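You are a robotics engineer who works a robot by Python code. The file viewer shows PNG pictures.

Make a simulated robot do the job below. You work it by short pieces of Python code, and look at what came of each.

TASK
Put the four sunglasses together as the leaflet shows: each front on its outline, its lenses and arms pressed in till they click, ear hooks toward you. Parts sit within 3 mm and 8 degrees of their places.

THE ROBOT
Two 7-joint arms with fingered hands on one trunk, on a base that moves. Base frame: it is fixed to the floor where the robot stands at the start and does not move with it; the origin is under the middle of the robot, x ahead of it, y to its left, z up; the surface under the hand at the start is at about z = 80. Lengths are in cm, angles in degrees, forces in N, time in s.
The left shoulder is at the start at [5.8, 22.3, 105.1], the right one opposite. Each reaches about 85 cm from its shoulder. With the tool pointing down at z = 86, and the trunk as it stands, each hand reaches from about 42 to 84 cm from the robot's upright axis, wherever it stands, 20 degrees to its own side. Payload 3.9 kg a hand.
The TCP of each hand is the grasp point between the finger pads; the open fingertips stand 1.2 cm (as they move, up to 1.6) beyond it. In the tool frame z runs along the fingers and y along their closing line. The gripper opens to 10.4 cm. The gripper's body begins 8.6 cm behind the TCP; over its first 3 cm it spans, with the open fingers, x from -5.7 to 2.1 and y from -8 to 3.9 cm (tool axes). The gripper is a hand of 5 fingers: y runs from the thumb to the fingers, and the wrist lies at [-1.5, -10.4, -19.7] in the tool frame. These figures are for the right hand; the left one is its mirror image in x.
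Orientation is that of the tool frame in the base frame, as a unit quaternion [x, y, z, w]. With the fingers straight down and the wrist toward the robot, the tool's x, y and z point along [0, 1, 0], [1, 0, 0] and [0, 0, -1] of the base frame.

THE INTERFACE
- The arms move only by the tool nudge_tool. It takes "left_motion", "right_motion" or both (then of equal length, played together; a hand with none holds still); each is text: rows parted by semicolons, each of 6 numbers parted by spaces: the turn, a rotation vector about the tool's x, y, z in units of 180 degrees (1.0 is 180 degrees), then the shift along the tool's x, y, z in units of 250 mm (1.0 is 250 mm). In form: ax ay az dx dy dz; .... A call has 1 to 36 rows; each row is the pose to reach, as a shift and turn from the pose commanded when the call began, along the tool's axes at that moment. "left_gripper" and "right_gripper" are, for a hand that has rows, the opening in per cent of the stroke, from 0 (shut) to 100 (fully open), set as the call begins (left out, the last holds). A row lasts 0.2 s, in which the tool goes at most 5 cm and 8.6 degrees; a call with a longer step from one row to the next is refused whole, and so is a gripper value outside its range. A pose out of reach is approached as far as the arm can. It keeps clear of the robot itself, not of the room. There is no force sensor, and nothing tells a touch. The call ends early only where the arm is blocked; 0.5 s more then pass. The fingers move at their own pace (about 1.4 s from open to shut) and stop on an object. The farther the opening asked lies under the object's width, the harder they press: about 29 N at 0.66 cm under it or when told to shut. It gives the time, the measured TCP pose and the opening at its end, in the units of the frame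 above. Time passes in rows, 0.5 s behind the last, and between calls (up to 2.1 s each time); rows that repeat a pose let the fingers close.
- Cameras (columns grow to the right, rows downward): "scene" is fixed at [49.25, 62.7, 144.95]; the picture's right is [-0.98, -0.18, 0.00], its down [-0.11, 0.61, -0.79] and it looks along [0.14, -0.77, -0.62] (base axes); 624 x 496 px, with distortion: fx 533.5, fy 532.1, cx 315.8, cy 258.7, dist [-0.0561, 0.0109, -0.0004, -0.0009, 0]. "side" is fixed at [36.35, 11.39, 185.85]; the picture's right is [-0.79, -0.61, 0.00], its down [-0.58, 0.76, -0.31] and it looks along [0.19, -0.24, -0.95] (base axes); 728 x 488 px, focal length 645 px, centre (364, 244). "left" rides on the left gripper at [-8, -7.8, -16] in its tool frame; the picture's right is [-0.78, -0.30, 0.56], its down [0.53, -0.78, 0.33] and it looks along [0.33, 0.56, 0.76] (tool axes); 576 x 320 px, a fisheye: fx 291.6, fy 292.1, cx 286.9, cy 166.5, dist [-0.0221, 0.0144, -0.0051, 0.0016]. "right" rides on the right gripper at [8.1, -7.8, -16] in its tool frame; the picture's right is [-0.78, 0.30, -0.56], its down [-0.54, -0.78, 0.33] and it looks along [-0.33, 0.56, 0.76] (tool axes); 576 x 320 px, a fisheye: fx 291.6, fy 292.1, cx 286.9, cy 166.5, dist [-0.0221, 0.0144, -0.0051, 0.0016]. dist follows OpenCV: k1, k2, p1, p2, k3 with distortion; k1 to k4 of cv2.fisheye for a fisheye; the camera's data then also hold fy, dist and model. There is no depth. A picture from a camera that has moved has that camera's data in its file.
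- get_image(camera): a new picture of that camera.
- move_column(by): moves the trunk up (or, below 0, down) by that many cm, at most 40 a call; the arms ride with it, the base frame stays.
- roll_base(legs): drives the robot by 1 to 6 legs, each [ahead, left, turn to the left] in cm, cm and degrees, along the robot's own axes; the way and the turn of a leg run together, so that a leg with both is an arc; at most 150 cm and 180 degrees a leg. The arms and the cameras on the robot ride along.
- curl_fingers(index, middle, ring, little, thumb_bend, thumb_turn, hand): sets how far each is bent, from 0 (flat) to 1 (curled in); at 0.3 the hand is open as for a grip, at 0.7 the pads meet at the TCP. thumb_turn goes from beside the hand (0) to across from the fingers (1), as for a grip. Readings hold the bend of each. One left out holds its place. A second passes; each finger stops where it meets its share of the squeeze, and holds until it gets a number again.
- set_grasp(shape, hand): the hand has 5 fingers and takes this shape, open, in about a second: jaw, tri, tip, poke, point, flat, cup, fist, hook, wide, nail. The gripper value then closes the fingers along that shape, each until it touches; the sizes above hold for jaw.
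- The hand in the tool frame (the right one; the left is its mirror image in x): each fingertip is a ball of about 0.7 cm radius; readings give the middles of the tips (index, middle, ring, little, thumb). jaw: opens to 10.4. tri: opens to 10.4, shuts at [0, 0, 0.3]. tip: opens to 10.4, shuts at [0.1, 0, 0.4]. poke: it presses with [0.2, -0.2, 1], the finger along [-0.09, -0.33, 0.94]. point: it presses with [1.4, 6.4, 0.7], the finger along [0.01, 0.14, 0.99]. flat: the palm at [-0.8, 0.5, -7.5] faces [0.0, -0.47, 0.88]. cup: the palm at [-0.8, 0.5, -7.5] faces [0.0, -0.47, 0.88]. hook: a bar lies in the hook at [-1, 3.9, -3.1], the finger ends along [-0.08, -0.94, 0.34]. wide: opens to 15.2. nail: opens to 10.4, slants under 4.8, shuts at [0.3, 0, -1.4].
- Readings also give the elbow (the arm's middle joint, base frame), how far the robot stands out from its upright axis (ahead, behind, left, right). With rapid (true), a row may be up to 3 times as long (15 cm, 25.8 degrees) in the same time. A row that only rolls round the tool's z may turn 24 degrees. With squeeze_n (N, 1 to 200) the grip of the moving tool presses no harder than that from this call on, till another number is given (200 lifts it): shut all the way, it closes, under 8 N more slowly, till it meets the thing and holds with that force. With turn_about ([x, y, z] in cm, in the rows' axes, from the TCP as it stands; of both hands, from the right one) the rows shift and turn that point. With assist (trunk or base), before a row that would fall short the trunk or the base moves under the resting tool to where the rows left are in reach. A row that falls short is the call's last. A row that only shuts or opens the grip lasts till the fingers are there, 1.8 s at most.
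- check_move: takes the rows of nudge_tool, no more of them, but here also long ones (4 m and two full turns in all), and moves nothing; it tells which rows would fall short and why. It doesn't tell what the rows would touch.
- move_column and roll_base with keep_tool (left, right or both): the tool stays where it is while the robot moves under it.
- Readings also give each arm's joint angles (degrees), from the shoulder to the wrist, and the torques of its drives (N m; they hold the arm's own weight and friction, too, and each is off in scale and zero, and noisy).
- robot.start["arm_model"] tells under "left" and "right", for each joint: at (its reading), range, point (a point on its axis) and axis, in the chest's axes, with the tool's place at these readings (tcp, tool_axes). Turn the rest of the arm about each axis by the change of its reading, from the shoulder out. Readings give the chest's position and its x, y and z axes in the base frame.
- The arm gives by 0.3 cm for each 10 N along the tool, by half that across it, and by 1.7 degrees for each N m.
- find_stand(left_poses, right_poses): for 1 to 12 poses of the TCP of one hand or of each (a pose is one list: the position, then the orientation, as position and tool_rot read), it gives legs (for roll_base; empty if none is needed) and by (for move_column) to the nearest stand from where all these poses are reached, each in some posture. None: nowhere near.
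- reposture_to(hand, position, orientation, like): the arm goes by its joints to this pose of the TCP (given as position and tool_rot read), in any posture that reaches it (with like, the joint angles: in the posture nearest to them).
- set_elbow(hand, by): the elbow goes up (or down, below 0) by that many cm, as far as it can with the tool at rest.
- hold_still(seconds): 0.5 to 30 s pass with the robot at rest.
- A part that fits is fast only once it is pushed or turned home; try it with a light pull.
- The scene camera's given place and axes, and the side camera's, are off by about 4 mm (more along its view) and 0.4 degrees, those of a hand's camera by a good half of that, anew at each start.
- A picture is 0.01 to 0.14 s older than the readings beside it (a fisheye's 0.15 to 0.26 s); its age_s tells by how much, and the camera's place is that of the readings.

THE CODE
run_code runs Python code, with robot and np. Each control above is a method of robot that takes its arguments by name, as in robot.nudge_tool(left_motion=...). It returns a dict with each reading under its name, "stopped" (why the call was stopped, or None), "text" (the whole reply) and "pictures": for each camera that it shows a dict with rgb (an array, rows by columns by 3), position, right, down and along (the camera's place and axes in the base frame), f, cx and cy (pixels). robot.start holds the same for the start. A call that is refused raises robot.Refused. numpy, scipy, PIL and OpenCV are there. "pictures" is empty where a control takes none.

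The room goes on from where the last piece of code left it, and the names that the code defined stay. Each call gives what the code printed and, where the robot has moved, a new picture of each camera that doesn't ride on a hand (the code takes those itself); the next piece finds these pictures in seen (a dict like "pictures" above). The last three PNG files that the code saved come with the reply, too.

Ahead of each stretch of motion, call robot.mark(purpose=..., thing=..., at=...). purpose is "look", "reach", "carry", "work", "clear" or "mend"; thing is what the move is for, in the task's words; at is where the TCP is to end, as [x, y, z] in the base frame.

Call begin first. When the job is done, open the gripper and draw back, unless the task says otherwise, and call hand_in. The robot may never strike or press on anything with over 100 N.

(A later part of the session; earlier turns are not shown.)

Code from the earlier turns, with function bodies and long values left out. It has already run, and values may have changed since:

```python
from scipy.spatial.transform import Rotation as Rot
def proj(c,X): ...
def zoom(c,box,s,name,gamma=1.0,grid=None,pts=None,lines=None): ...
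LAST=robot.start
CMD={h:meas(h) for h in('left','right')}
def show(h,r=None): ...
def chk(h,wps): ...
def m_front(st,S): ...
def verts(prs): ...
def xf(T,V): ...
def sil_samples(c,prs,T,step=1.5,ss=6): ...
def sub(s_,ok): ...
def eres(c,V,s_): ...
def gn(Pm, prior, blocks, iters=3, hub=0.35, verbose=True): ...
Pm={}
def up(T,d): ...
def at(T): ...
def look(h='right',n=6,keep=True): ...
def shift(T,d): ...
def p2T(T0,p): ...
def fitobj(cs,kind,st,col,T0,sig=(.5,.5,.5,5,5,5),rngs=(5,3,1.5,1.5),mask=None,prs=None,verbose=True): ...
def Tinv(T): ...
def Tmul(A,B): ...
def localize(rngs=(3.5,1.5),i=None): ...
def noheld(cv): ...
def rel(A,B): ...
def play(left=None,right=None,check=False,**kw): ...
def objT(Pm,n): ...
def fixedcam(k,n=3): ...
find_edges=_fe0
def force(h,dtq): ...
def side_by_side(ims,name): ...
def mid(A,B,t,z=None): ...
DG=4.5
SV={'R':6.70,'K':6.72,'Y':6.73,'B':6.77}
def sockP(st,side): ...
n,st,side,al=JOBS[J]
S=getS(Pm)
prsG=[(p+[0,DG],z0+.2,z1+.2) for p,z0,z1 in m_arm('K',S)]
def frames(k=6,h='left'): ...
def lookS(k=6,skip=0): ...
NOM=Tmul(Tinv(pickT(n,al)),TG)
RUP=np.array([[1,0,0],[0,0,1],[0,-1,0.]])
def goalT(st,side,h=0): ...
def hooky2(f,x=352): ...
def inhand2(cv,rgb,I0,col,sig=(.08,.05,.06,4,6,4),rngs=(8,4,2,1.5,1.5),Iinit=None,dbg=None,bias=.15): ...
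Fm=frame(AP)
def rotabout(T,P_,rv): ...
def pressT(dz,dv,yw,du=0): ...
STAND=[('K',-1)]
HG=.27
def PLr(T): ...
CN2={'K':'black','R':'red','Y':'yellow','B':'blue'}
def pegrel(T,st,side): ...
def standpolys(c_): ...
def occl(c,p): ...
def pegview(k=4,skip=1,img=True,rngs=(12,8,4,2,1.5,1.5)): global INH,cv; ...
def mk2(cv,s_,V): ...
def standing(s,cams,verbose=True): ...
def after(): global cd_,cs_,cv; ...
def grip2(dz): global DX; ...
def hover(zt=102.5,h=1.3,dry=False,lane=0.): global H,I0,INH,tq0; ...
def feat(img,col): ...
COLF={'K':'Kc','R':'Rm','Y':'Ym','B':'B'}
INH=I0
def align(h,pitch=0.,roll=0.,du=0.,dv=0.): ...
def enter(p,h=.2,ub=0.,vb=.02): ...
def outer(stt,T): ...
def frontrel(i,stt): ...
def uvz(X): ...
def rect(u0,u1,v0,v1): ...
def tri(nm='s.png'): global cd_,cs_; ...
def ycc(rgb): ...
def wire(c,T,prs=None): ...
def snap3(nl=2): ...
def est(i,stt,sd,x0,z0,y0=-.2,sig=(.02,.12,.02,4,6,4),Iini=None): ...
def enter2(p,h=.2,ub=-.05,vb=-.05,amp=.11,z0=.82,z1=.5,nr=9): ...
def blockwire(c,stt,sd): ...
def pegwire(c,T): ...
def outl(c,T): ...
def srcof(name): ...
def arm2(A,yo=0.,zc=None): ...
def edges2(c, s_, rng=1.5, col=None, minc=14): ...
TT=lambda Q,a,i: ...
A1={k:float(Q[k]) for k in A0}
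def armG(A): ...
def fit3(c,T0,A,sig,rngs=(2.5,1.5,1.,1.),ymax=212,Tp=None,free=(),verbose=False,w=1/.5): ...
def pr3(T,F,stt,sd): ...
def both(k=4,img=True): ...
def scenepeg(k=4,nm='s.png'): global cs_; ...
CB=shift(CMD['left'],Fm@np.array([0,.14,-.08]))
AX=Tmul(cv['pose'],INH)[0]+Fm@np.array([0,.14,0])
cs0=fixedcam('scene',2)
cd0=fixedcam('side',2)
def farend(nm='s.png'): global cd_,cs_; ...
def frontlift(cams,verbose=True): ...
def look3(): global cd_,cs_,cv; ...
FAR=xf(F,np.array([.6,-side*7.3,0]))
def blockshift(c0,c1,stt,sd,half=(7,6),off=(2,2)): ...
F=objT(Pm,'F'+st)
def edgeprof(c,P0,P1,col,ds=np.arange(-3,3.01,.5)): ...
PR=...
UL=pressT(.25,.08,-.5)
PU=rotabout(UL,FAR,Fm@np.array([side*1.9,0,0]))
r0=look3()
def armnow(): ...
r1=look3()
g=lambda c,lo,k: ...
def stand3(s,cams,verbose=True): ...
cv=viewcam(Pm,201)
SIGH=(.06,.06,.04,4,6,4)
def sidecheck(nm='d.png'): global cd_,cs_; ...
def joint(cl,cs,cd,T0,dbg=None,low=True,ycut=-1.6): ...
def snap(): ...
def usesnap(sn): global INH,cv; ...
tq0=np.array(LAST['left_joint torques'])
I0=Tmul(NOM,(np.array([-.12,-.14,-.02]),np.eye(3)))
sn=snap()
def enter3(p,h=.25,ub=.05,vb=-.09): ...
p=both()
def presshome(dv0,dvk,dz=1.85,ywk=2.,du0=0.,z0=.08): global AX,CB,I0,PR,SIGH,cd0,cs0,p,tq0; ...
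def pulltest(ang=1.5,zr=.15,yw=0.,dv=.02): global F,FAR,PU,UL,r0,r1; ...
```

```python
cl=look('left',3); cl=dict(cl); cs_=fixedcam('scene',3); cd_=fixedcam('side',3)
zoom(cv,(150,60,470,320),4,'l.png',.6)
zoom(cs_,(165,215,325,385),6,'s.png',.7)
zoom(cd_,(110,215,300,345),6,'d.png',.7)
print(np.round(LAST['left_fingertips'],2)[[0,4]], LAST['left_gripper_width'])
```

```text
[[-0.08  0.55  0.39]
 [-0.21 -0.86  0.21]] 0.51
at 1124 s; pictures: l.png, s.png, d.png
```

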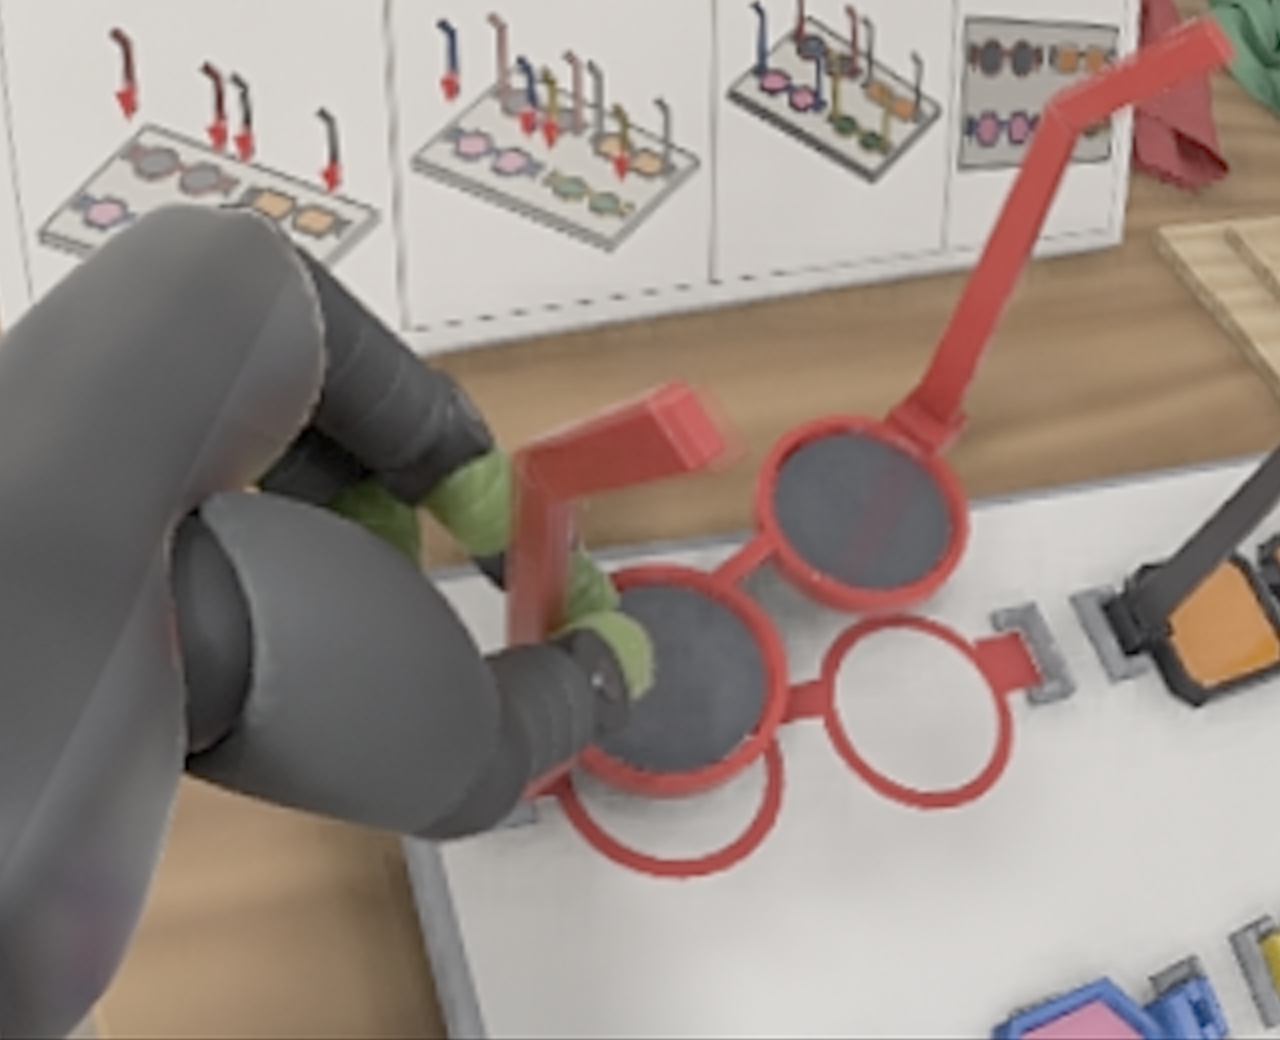

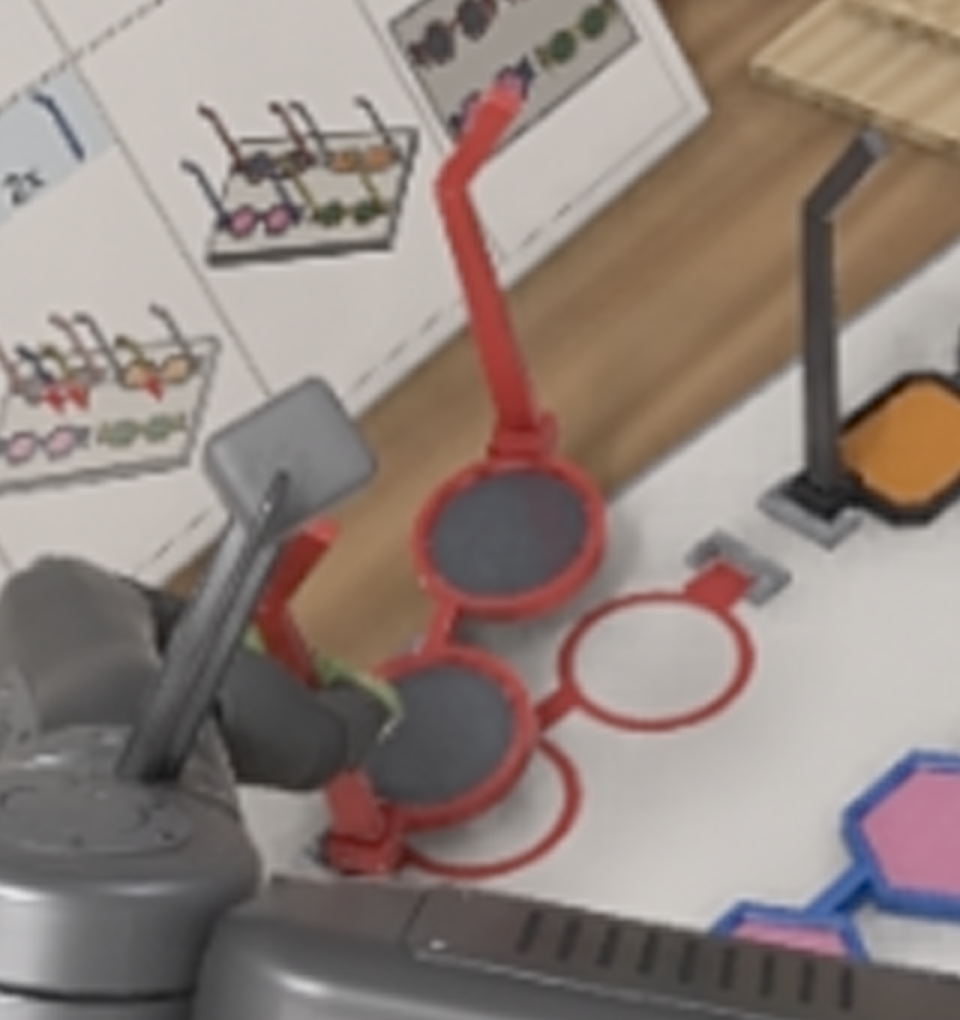

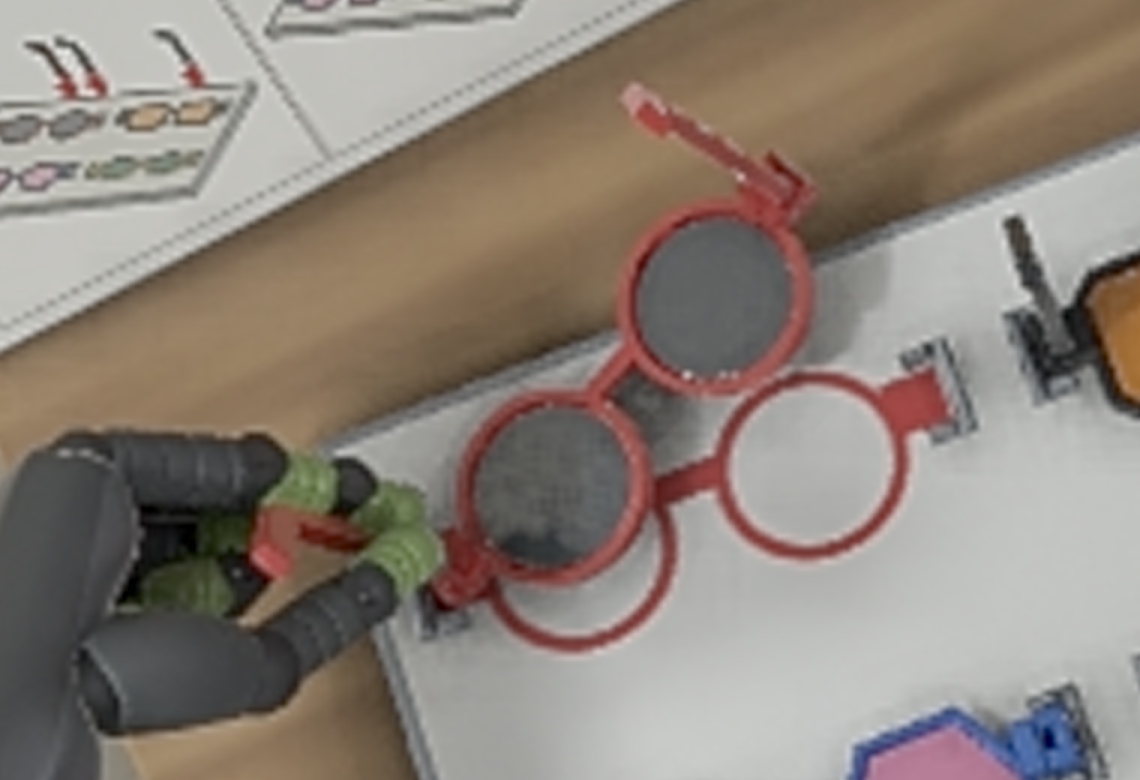

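```python
def glassprs(stt):
    # front and both arms as convex pieces in the front's frame (vertex lists)
    return m_front(stt,S)
F0=objT(Pm,'FR'); ARM_IN=lambda stt,sd:(np.array([.61,sd*SV[stt],.94+DG+.2]),RUP)
def fitglass(cams,T0,stt='R',sig=(.5,.5,.5,5,5,5),rngs=(6,4,2.5,1.5,1.5),arms=(-1,),PVv=None,fmask=None):
    PVv=np.array([.6,7.,0]) if PVv is None else PVv; prsF=m_front(stt,S); VF=verts(prsF); prsA=armG(A1); VA=verts(prsA); TP=Tmul(T0,(PVv,np.eye(3)))
    Q={j:0. for j in range(6)}; pr={j:(0,sig[j]) for j in range(6)}; Tq=lambda Q:Tmul(p2T(TP,np.array([Q[j] for j in range(6)])),(-PVv,np.eye(3)))
    for rng in rngs:
        B=[]; T=Tq(Q)
        for c in cams:
            s_=sil_samples(c,prsF,T,step=1.5); X=VF[s_['a']]; ins=np.sum(s_['n']*(s_['p']-proj(c,xf(T,np.c_[0*X[:,0],np.sign(X[:,1])*S['dl'],X[:,2]]))),1)<0
            bad=(ins&(abs(X[:,1])<5.8))|occl(c,s_['p'])
            if fmask is not None: bad|=fmask(c,X)
            s_=find_edges(c,sub(s_,~bad),stt,rng)
            if len(s_['p'])>5: B.append((list(range(6)),lambda Q,c=c,s_=s_:eres(c,xf(Tq(Q),VF),s_)-Pm[('bias',c['name'],stt)],1/.6))
            for sd in arms:
                s_=sil_samples(c,prsA,Tmul(T,ARM_IN(stt,sd)),step=1.5)
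                if s_ is None: continue
                s_=find_edges(c,sub(s_,(VA[s_['a'],1]<3.2)&~occl(c,s_['p'])),COLF[stt],rng)
                if len(s_['p'])>5: B.append((list(range(6)),lambda Q,c=c,s_=s_,sd=sd:eres(c,xf(Tmul(Tq(Q),ARM_IN(stt,sd)),VA),s_),1/.6))
        gn(Q,pr,B,iters=3,hub=max(.5,rng/3),verbose=False)
    print('mad',[round(float(np.median(abs(b[1](Q)))),2) for b in B]); return Tq(Q)
def gpts(c,T,stt='R'): return np.concatenate([sil_samples(c,m_front(stt,S),T,step=3)['p']]+[sil_samples(c,armG(A1),Tmul(T,ARM_IN(stt,sd)),step=3)['p'] for sd in(-1,1)])
from scipy.optimize import least_squares
obs=[(cd_,np.array([0,3.35,.3]),(110+553/6,215+486/6)),(cd_,np.array([0,-3.35,.3]),(110+716/6,215+296/6)),(cs_,np.array([0,-3.35,.3]),(165+510/6,215+533/6)),(cv,np.array([0,-3.35,.3]),(150+862/4,60+512/4)),
     (cs_,np.array([.61,-6.72,.94]),(165+522/6,215+428/6)),(cv,np.array([.61,-6.72,.94]),(150+935/4,60+410/4)),(cs_,np.array([.61,-6.72,10.7]),(165+452/6,215+182/6)),(cv,np.array([.61,-6.72,10.7]),(150+1058/4,60+108/4)),(cs_,np.array([.61,6.72,.94]),(165+365/6,215+830/6))]
r_=least_squares(lambda x:np.concatenate([proj(c,xf(p2T(F0,x),X[None]))[0]-np.array(q)+.5 for c,X,q in obs]),np.array([3,0,1,-8,0,25.])); TG_=p2T(F0,r_.x); print(np.round(r_.x,2),np.round(r_.fun,1))
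cn=noheld(cv); cn.pop('discs',None)
TG_=fitglass([cs_,cd_,cn],TG_,rngs=(4,2.5,1.5,1.5),fmask=lambda c,X:X[:,1]>4.5)
def gstate(T):
    print('glasses',rel(T,F0),'euler zyx',np.round(Rot.from_matrix(F0[1].T@T[1]).as_euler('ZYX',degrees=True),1))
    K=np.array([[-.18,7.35,0],[1.38,7.35,0],[-.18,5.9,0],[1.38,5.9,0],[-2.68,3.35,0],[2.68,3.35,0],[-2.68,-3.35,0],[2.68,-3.35,0],[.6,-7.35,0]]); print(np.round((xf(T,K)-F0[0])@F0[1],2).tolist())
    print('held arm in hand',rel(Tmul(Tinv(cv['pose']),Tmul(T,ARM_IN('R',1))),NOM))
gstate(TG_)
zoom(cv,(150,60,470,320),4,'l.png',.6,pts=gpts(cv,TG_)); side_by_side([zoom(cs_,(185,215,305,375),6,None,.7,pts=gpts(cs_,TG_)),zoom(cd_,(140,205,260,365),6,None,.7,pts=gpts(cd_,TG_))],'s.png')
```

```text
[  3.2    0.23   1.22 -10.     1.5   25.39] [ 0.3  0.3  0.8  1.   0.9  1.3 -0.  -1.1  1.2  0.5 -0.9 -0.9  0.8  1.1
  0.1 -0.9 -0.5 -0.1]
mad [0.81, 1.42, 0.51, 0.38, 0.34, 0.35]
glasses [ 3.13  0.29  1.24 -9.8   0.89 25.19] euler zyx [25.   3.  -9.3]
[[-0.15, 6.76, 0.07], [1.26, 7.42, -0.01], [0.46, 5.47, 0.3], [1.88, 6.13, 0.22], [-0.71, 2.14, 0.84], [4.14, 4.4, 0.56], [2.13, -3.83, 1.92], [6.98, -1.57, 1.64], [6.8, -6.01, 2.4]]
held arm in hand [-2.000e-02 -3.000e-02  7.300e-01 -9.410e+00 -2.693e+01  6.500e-01]
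at 1124 s; pictures: l.png, s.png
```

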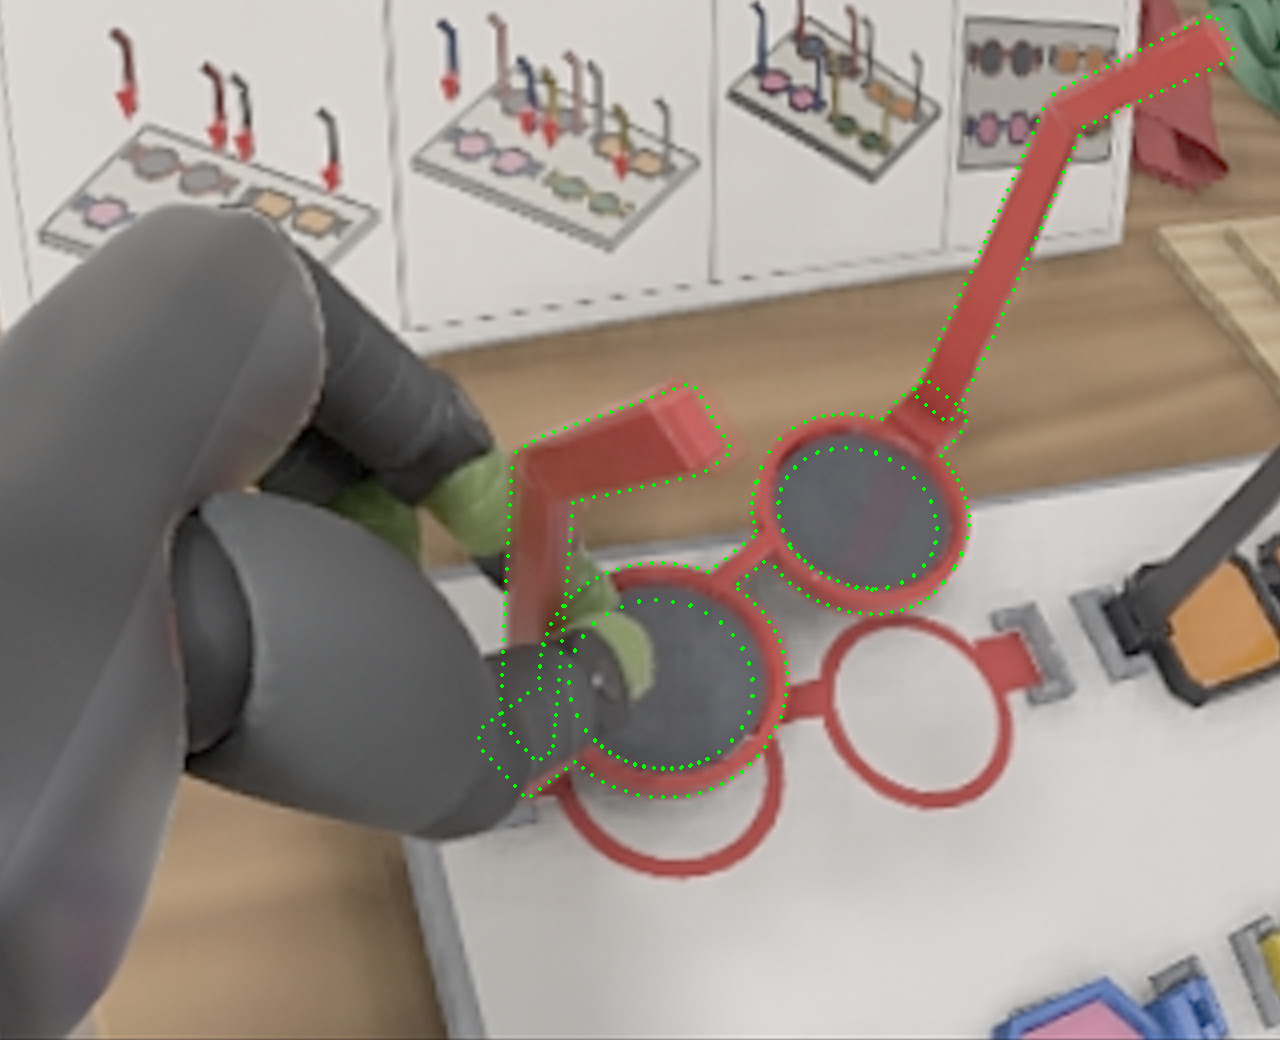

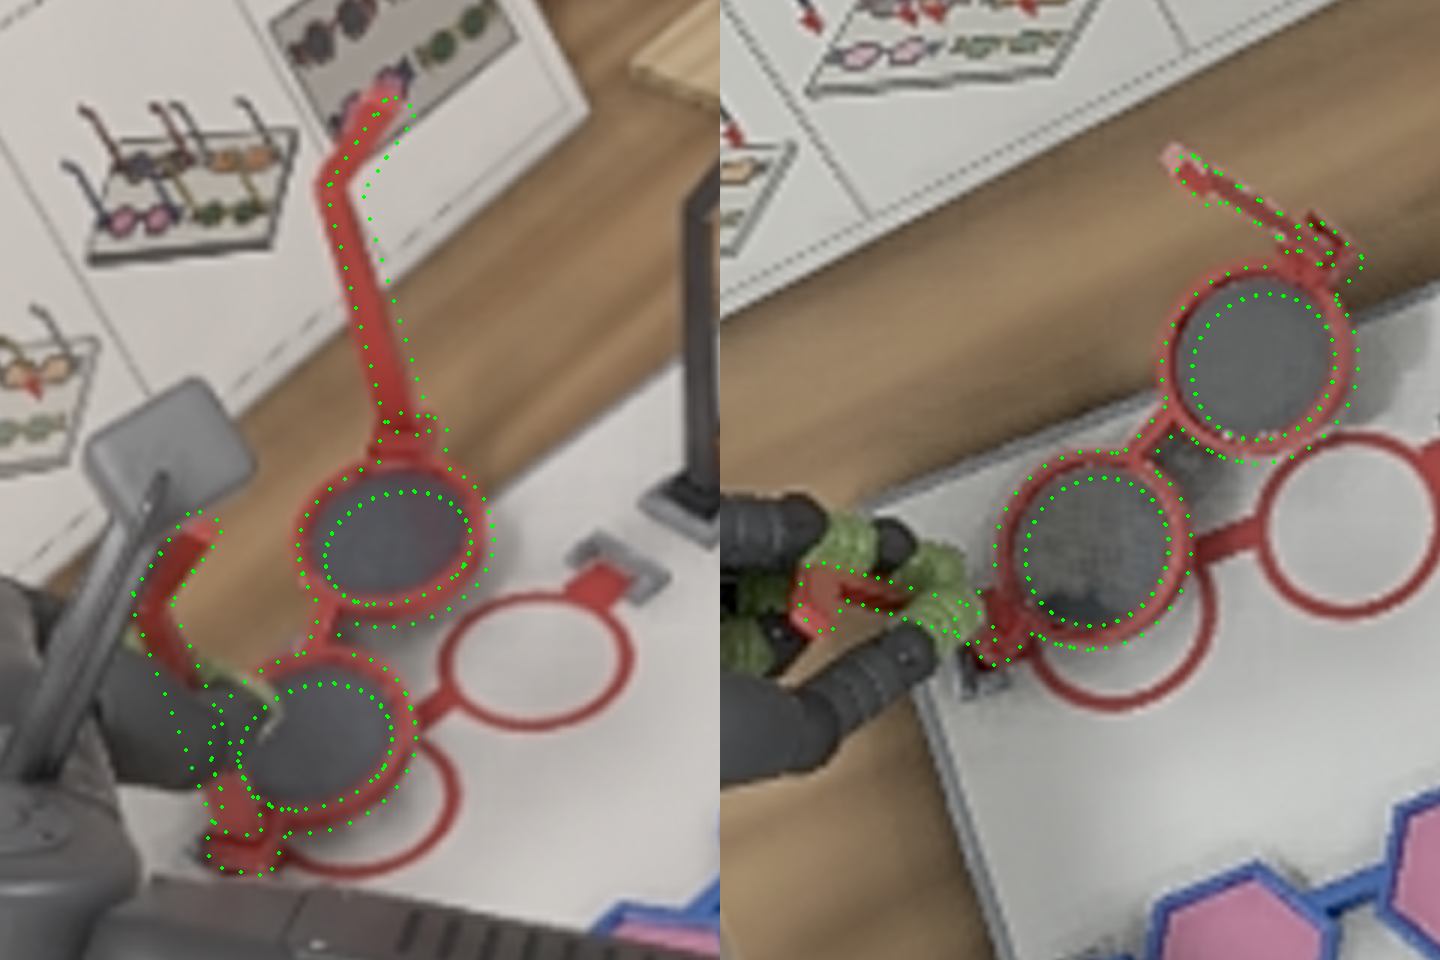

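```python
print([ (j['range']) for j in robot.start['arm_model']['left']['joints']] if 'joints' in robot.start['arm_model']['left'] else robot.start['arm_model']['left'])
cv_true=cv['pose']; C0=CMD['left']
def handfor(Tg,Tg0=TG_,pit=0.):
    D=Tmul(Tg,Tinv(Tg0)); H=Tmul(D,C0); X=xf(Tmul(Tg,ARM_IN('R',1)),np.zeros(3))
    return rotabout(H,X,H[1][:,1]*pit)
PVv=np.array([.6,6.9,0])
def gpose(yaw,pitch,roll,dz=0.,d=(0,0)):
    R_=F0[1]@Rot.from_euler('ZYX',[yaw,roll,pitch],degrees=True).as_matrix(); return (xf(F0,PVv+[d[0],d[1],dz])-R_@PVv,R_)
print(rel(gpose(25,-9.3,3),TG_), np.round((xf(TG_,PVv)-xf(F0,PVv))@F0[1],2))
for yw,pt in((0,0),(0,-3),(8,-3),(14,0)):
  for pit in(0,):
    H=handfor(gpose(yw,pt,0),pit=pit); print(yw,pt,pit,np.round(PLr(H),2),np.round(PLr((xf(H,np.array([1.5,-10.4,-19.7])),0)),1),chk('left',[mid(C0,H,.25),mid(C0,H,.5),mid(C0,H,.75),H])[:420])
```

```text
{'at': [121.84, 10.71, -63.07, 97.7, 77.58, -115.17, 80.77], 'range': [[-66.0, 170.0], [-23.0, 147.0], [-147.0, 147.0], [2.0, 144.0], [-164.0, 164.0], [-115.0, 115.0], [-172.0, 172.0]], 'point': [[3.94, 15.55, 0.03], [3.94, 22.5, 0.01], [12.14, 24.33, 5.11], [31.08, 26.86, 17.95], [30.68, 18.36, 22.97], [26.37, 0.01, 31.2], [30.37, 0.0, 27.42]], 'axis': [[-0.0003, -1.0, 0.0018], [-0.528, 0.0017, 0.8492], [-0.8345, -0.1865, -0.5185], [0.5421, -0.4465, -0.7119], [0.2096, 0.8922, -0.4], [-0.6781, -0.1621, -0.7169], [-0.7267, 0.0021, 0.6869]], 'slides': [False, False, False, False, False, False, False], 'tcp': [39.96, -1.54, 13.5], 'tool_axes': [[0.0003, 1.0, -0.0027], [0.986, 0.0002, 0.167], [0.167, -0.0027, -0.986]]}
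[-0.04  0.27 -0.06 -0.    0.03 -0.  ] [ 0.15 -0.21  0.1 ]
0 0 0 [ 5.5 15.  87.8] [  1.   31.3 102.4] every row is in reach
left fingertips at the last pose, as now bent (base frame): [[72.2, 10.4, 87.6], [75.4, 13.7, 91.8], [76.7, 14.9, 91.3], [77.7, 15.8, 91.0], [71.6, 11.4, 87.7]]
0 -3 0 [ 5.5 15.3 87.9] [  0.9  32.3 101.6] every row is in reach
left fingertips at the last pose, as now bent (base frame): [[72.3, 10.6, 87.6], [75.7, 14.1, 91.6], [77.0, 15.4, 91.1], [77.9, 16.2, 90.7], [71.7, 11.7, 87.7]]
8 -3 0 [ 5.5 15.3 87.9] [ -1.3  31.5 101.6] every row is in reach
left fingertips at the last pose, as now bent (base frame): [[72.5, 10.6, 87.6], [75.3, 14.5, 91.6], [76.4, 15.9, 91.1], [77.2, 16.8, 90.7], [71.7, 11.5, 87.7]]
14 0 0 [ 5.6 15.  87.8] [ -2.7  29.6 102.4] every row is in reach
left fingertips at the last pose, as now bent (base frame): [[72.5, 10.3, 87.6], [74.8, 14.2, 91.8], [75.8, 15.8, 91.3], [76.5, 16.8, 91.0], [71.6, 11.1, 87.7]]
at 1127 s; pictures: scene, side
```

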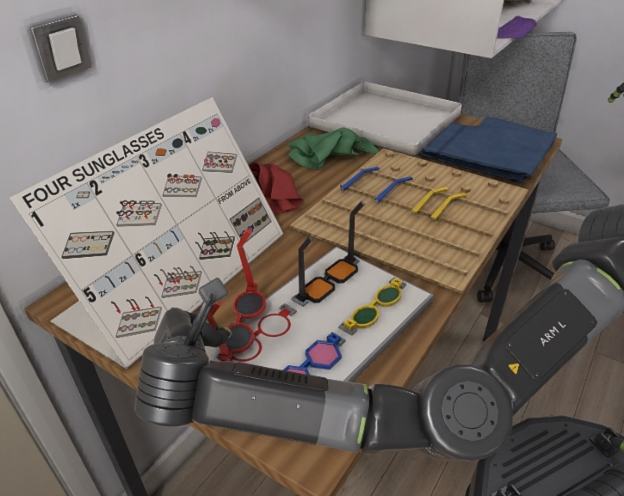

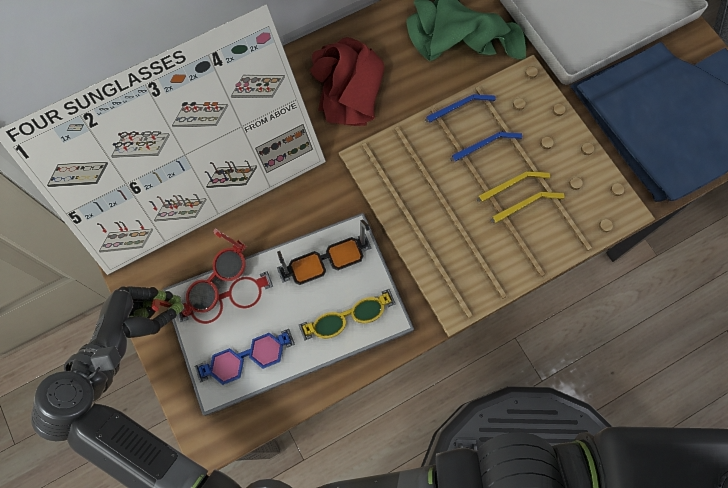

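```python
def gnow(T0,rngs=(5,3,2,1.5,1.5),img=True):
    global cv,cs_,cd_
    c,fr=lookS(2,1); c['skip']=['F'+st]; c['held']=[(prsG,Tmul(Tinv(c['pose']),Tmul(T0,ARM_IN(st,side))))]; c['discs']=standpolys(c); cd_=fixedcam('side',1); cs_=fixedcam('scene',1); cv=localize(); cn=noheld(cv); cn.pop('discs',None)
    T=fitglass([cs_,cd_,cn],T0,st,rngs=rngs,fmask=lambda c,X:X[:,1]>4.5); gstate(T); print('pivot',np.round((xf(T,PVv)-xf(F0,PVv))@F0[1],2),'tips',np.round(LAST['left_fingertips'],2)[[0,4]].tolist())
    if img: zoom(cv,(200,100,470,300),5,'l.png',.6,pts=gpts(cv,T)); side_by_side([zoom(cs_,(195,225,315,385),6,None,.7,pts=gpts(cs_,T)),zoom(cd_,(160,205,280,365),6,None,.7,pts=gpts(cd_,T))],'s.png')
    return T
TG_=gnow(TG_,img=False)
e=Rot.from_matrix(F0[1].T@TG_[1]).as_euler('ZYX',degrees=True); d0=(xf(TG_,PVv)-xf(F0,PVv))@F0[1]; C0=CMD['left']
def gl(f,yw=0.,pt=-4.): return gpose(e[0]+(yw-e[0])*f,e[2]+(pt-e[2])*f,e[1]*(1-f),d0[2]*(1-f)+.06*f,d0[:2]*(1-f)+np.array([0,-.03])*f)
P_=[handfor(gl(f),TG_) for f in(.04,.13,.26,.4,.54,.68,.8,.9,.97,1,1,1)]
robot.mark(purpose='mend',thing='red sunglasses',at=at(P_[-1])); play(left=P_,check=True); show('left')
TG_=gnow(gl(1),rngs=(10,6,3,2,1.5,1.5))
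```

```text
n 472 mad 0.26 step 0.001
view 212 [ 0.02 -0.   -0.1  -0.01 -0.02 -0.17] true-cmd [ 0.05 -0.07 -0.21  0.    0.04 -0.24]
mad [0.19, 0.32, 0.19, 0.22, 0.2, 0.25]
glasses [  3.28   0.3    1.38 -10.61   1.25  26.78] euler zyx [26.5  3.6 -9.9]
[[-0.19, 6.66, 0.12], [1.2, 7.35, 0.02], [0.46, 5.39, 0.37], [1.86, 6.08, 0.27], [-0.62, 2.04, 0.97], [4.16, 4.43, 0.63], [2.39, -3.83, 2.12], [7.18, -1.44, 1.79], [7.12, -5.88, 2.61]]
held arm in hand [ -0.03  -0.06   0.75 -10.23 -28.52   0.97]
pivot [ 0.11 -0.29  0.15] tips [[-0.08, 0.55, 0.39], [-0.21, -0.86, 0.21]]
left t 1136.4 pos [72.38 11.11 87.94] meas-cmd [-0.05 -0.32  0.07] [-0.13 -0.1  -0.14] w 0.0 q [90.3, 80.4, -100.6, 7.5, 160.1, -106.9, -54.8]
n 627 mad 0.262 step 0.001
view 213 [ 0.04 -0.08 -0.09  0.01 -0.02 -0.16] true-cmd [-0.02 -0.42 -0.12 -0.14 -0.12 -0.32]
mad [0.15, 0.21, 0.45]
glasses [ 0.07  0.07 -0.43  2.68  2.11 -0.71] euler zyx [-0.7  2.1  2.7]
[[-0.01, 7.41, -0.08], [1.55, 7.4, -0.14], [-0.03, 5.97, -0.15], [1.53, 5.95, -0.21], [-2.56, 3.45, -0.18], [2.8, 3.39, -0.38], [-2.65, -3.24, -0.49], [2.71, -3.31, -0.69], [0.58, -7.28, -0.8]]
held arm in hand [  0.3    0.23   0.62  -4.21 -27.61   4.92]
pivot [ 0.16  0.06 -0.13] tips [[-0.18, 0.3, 0.42], [-0.07, -0.71, 0.29]]
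at 1139 s; pictures: scene, side, l.png, s.png
```

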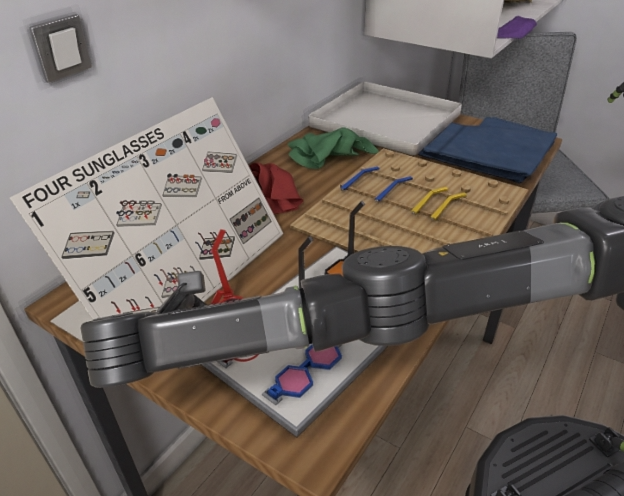

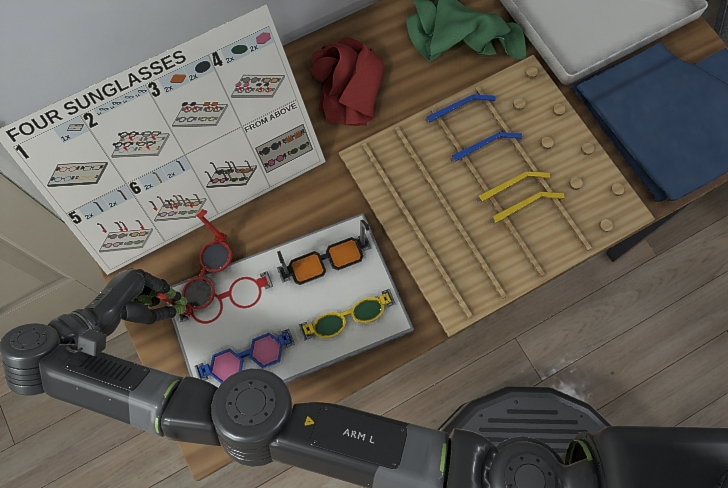

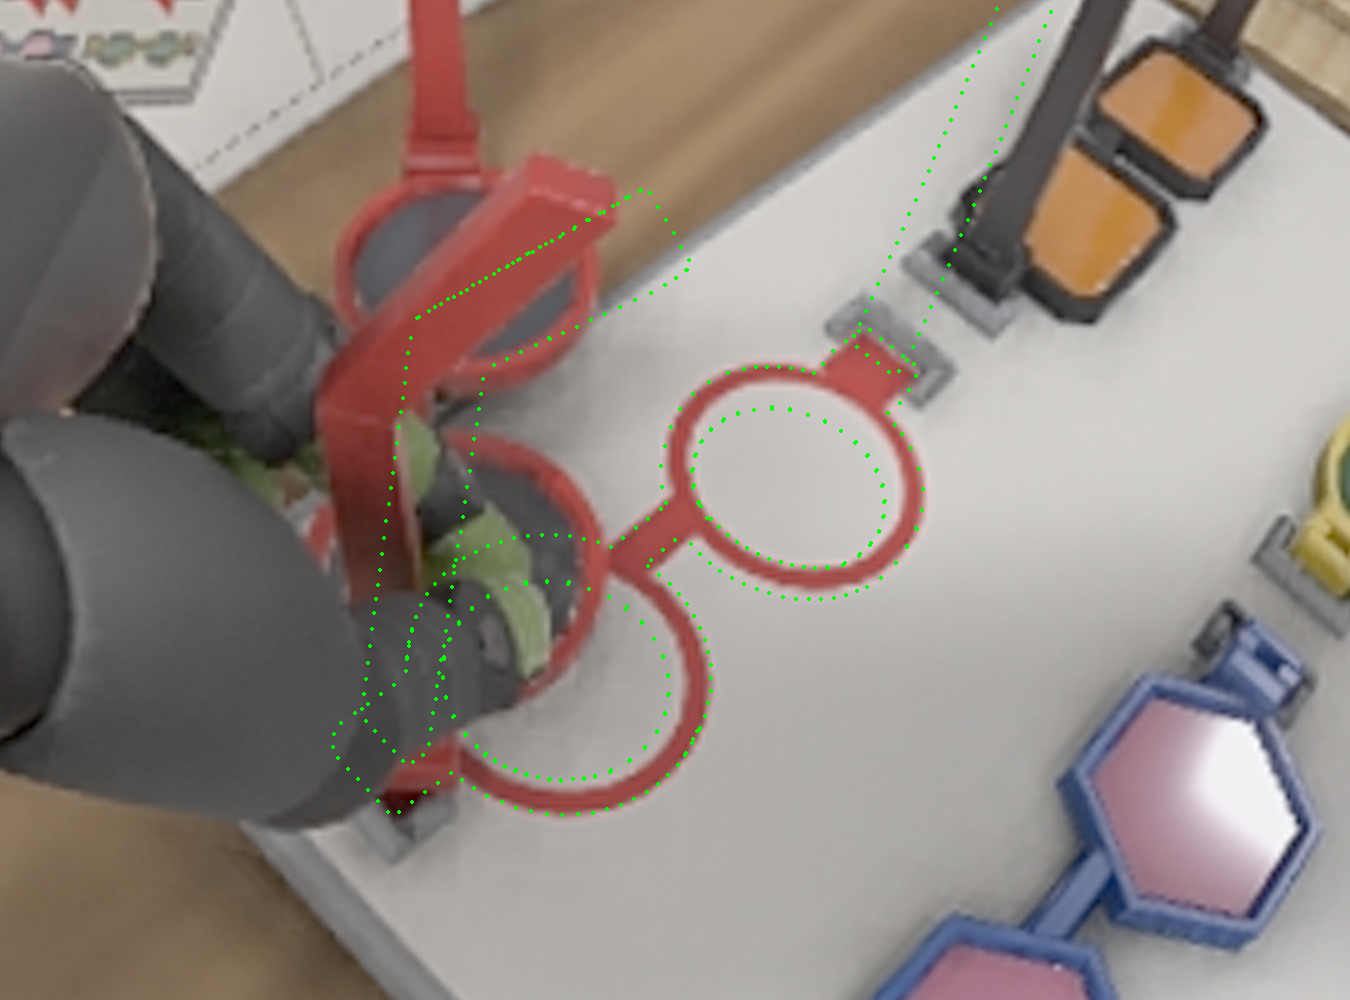

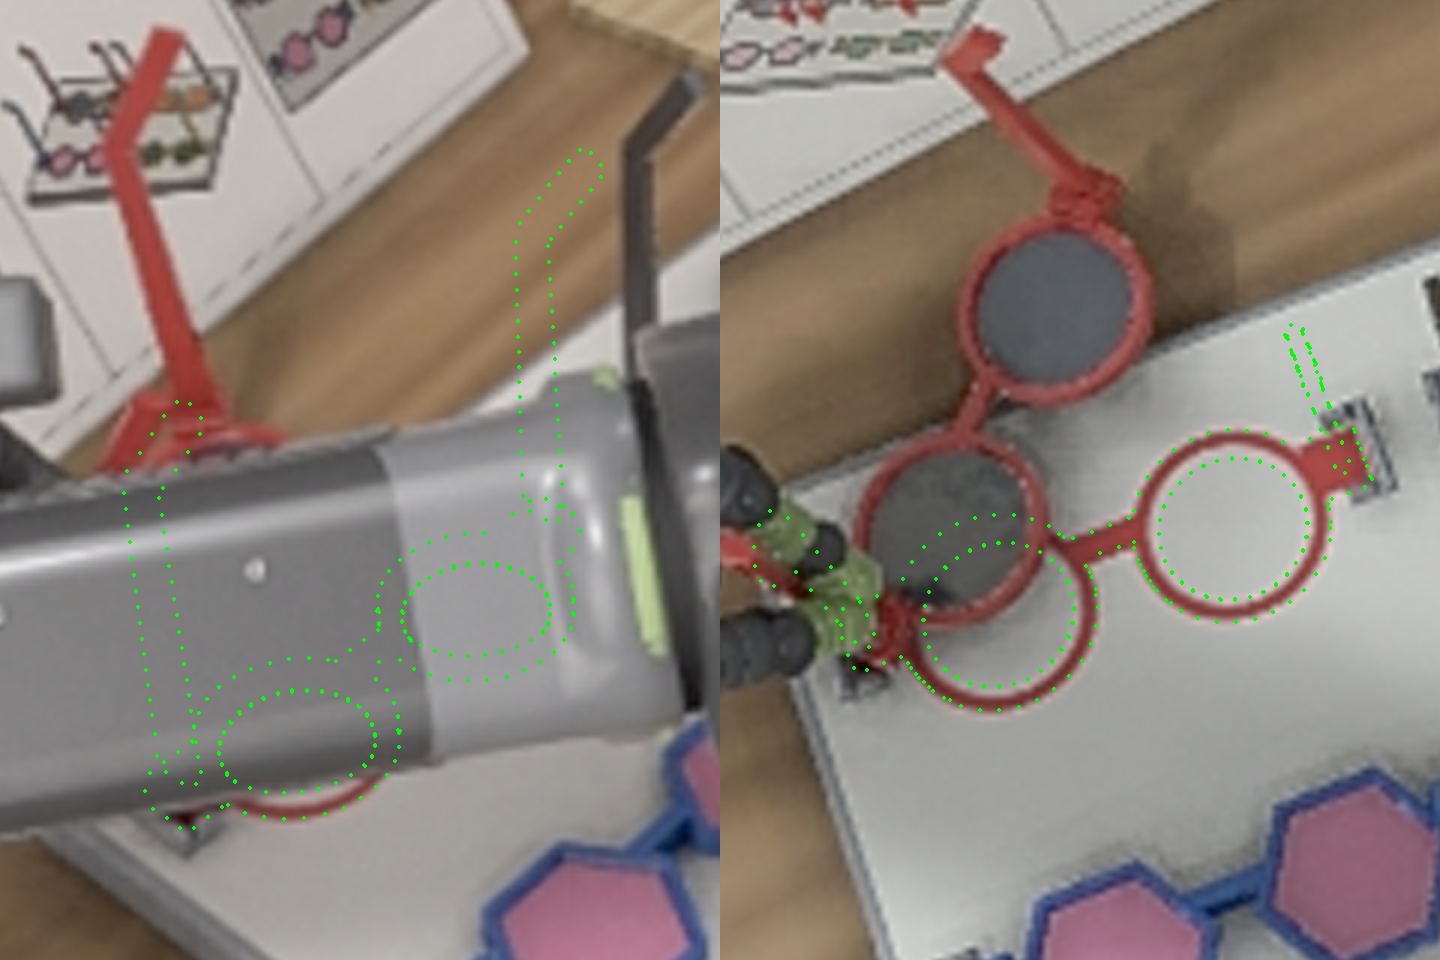

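```python
obs=[(cd_,np.array([0,3.35,.3]),(160+(950-720)/6,205+530/6)),(cd_,np.array([0,-3.35,.3]),(160+(1056-720)/6,205+308/6)),(cv,np.array([0,-3.35,.3]),(200+465/5,100+278/5)),
     (cs_,np.array([.61,-6.72,.94]),(195+198/6,225+412/6)),(cv,np.array([.61,-6.72,.94]),(200+440/5,100+132/5)),(cs_,np.array([.61,-6.72,10.7]),(195+118/6,225+150/6)),(cd_,np.array([.61,-6.72,10.7]),(160+(955-720)/6,205+62/6)),(cv,np.array([.61,6.72,10.7]),(200+362/5,100+405/5))]
r_=least_squares(lambda x:np.concatenate([proj(c,xf(p2T(F0,x),X[None]))[0]-np.array(q)+.5 for c,X,q in obs]),np.array([5,2,1,-8,0,45.])); TG_=p2T(F0,r_.x); print(np.round(r_.x,2),np.round(r_.fun,1))
def gnow(T0,rngs=(5,3,2,1.5,1.5),img=True,scene=True,vmax=4.5):
    global cv,cs_,cd_
    c,fr=lookS(2,1); c['skip']=['F'+st]; c['held']=[(prsG,Tmul(Tinv(c['pose']),Tmul(T0,ARM_IN(st,side))))]; c['discs']=standpolys(c); cd_=fixedcam('side',1); cs_=fixedcam('scene',1); cv=localize(); cn=noheld(cv); cn.pop('discs',None)
    T=fitglass([cs_,cd_,cn],T0,st,rngs=rngs,fmask=lambda c,X:(X[:,1]>vmax)|(c['name']=='scene' and not scene)); gstate(T); print('pivot',np.round((xf(T,PVv)-xf(F0,PVv))@F0[1],2),'tips',np.round(LAST['left_fingertips'],2)[[0,4]].tolist())
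    if img: zoom(cv,(200,60,470,300),4.5,'l.png',.6,pts=gpts(cv,T)); side_by_side([zoom(cs_,(195,215,315,385),6,None,.7,pts=gpts(cs_,T)),zoom(cd_,(130,195,280,365),6,None,.7,pts=gpts(cd_,T))],'s.png')
    return T
TG_=gnow(TG_,rngs=(3,2,1.5,1.5),scene=False,vmax=1.)
print('elbow',LAST['left_elbow'],np.round(PLr((np.array(LAST['left_elbow']),0)),1)); print(np.round(PLr(F0),2)); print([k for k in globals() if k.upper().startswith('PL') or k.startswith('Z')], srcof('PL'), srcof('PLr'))
```

```text
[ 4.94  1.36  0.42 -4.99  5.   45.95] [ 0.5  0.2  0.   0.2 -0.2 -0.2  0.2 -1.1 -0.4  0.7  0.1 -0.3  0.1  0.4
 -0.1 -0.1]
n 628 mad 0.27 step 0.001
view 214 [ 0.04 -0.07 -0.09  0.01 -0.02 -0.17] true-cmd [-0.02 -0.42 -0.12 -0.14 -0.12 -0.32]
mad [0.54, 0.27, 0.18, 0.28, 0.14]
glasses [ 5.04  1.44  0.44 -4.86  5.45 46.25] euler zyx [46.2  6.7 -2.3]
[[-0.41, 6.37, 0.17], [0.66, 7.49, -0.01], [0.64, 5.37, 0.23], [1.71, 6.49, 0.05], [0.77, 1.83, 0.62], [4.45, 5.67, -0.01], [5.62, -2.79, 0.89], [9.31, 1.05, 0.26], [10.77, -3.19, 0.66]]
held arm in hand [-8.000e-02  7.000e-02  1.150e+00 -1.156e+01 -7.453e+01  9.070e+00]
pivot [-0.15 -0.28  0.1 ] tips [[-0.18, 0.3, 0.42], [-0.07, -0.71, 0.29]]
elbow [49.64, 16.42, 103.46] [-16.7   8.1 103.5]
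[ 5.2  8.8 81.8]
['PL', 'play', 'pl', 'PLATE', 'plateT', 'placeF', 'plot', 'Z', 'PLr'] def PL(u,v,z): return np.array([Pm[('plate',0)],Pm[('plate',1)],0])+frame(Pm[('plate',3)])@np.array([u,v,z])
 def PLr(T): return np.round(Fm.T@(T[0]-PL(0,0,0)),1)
at 1144 s; pictures: l.png, s.png
```

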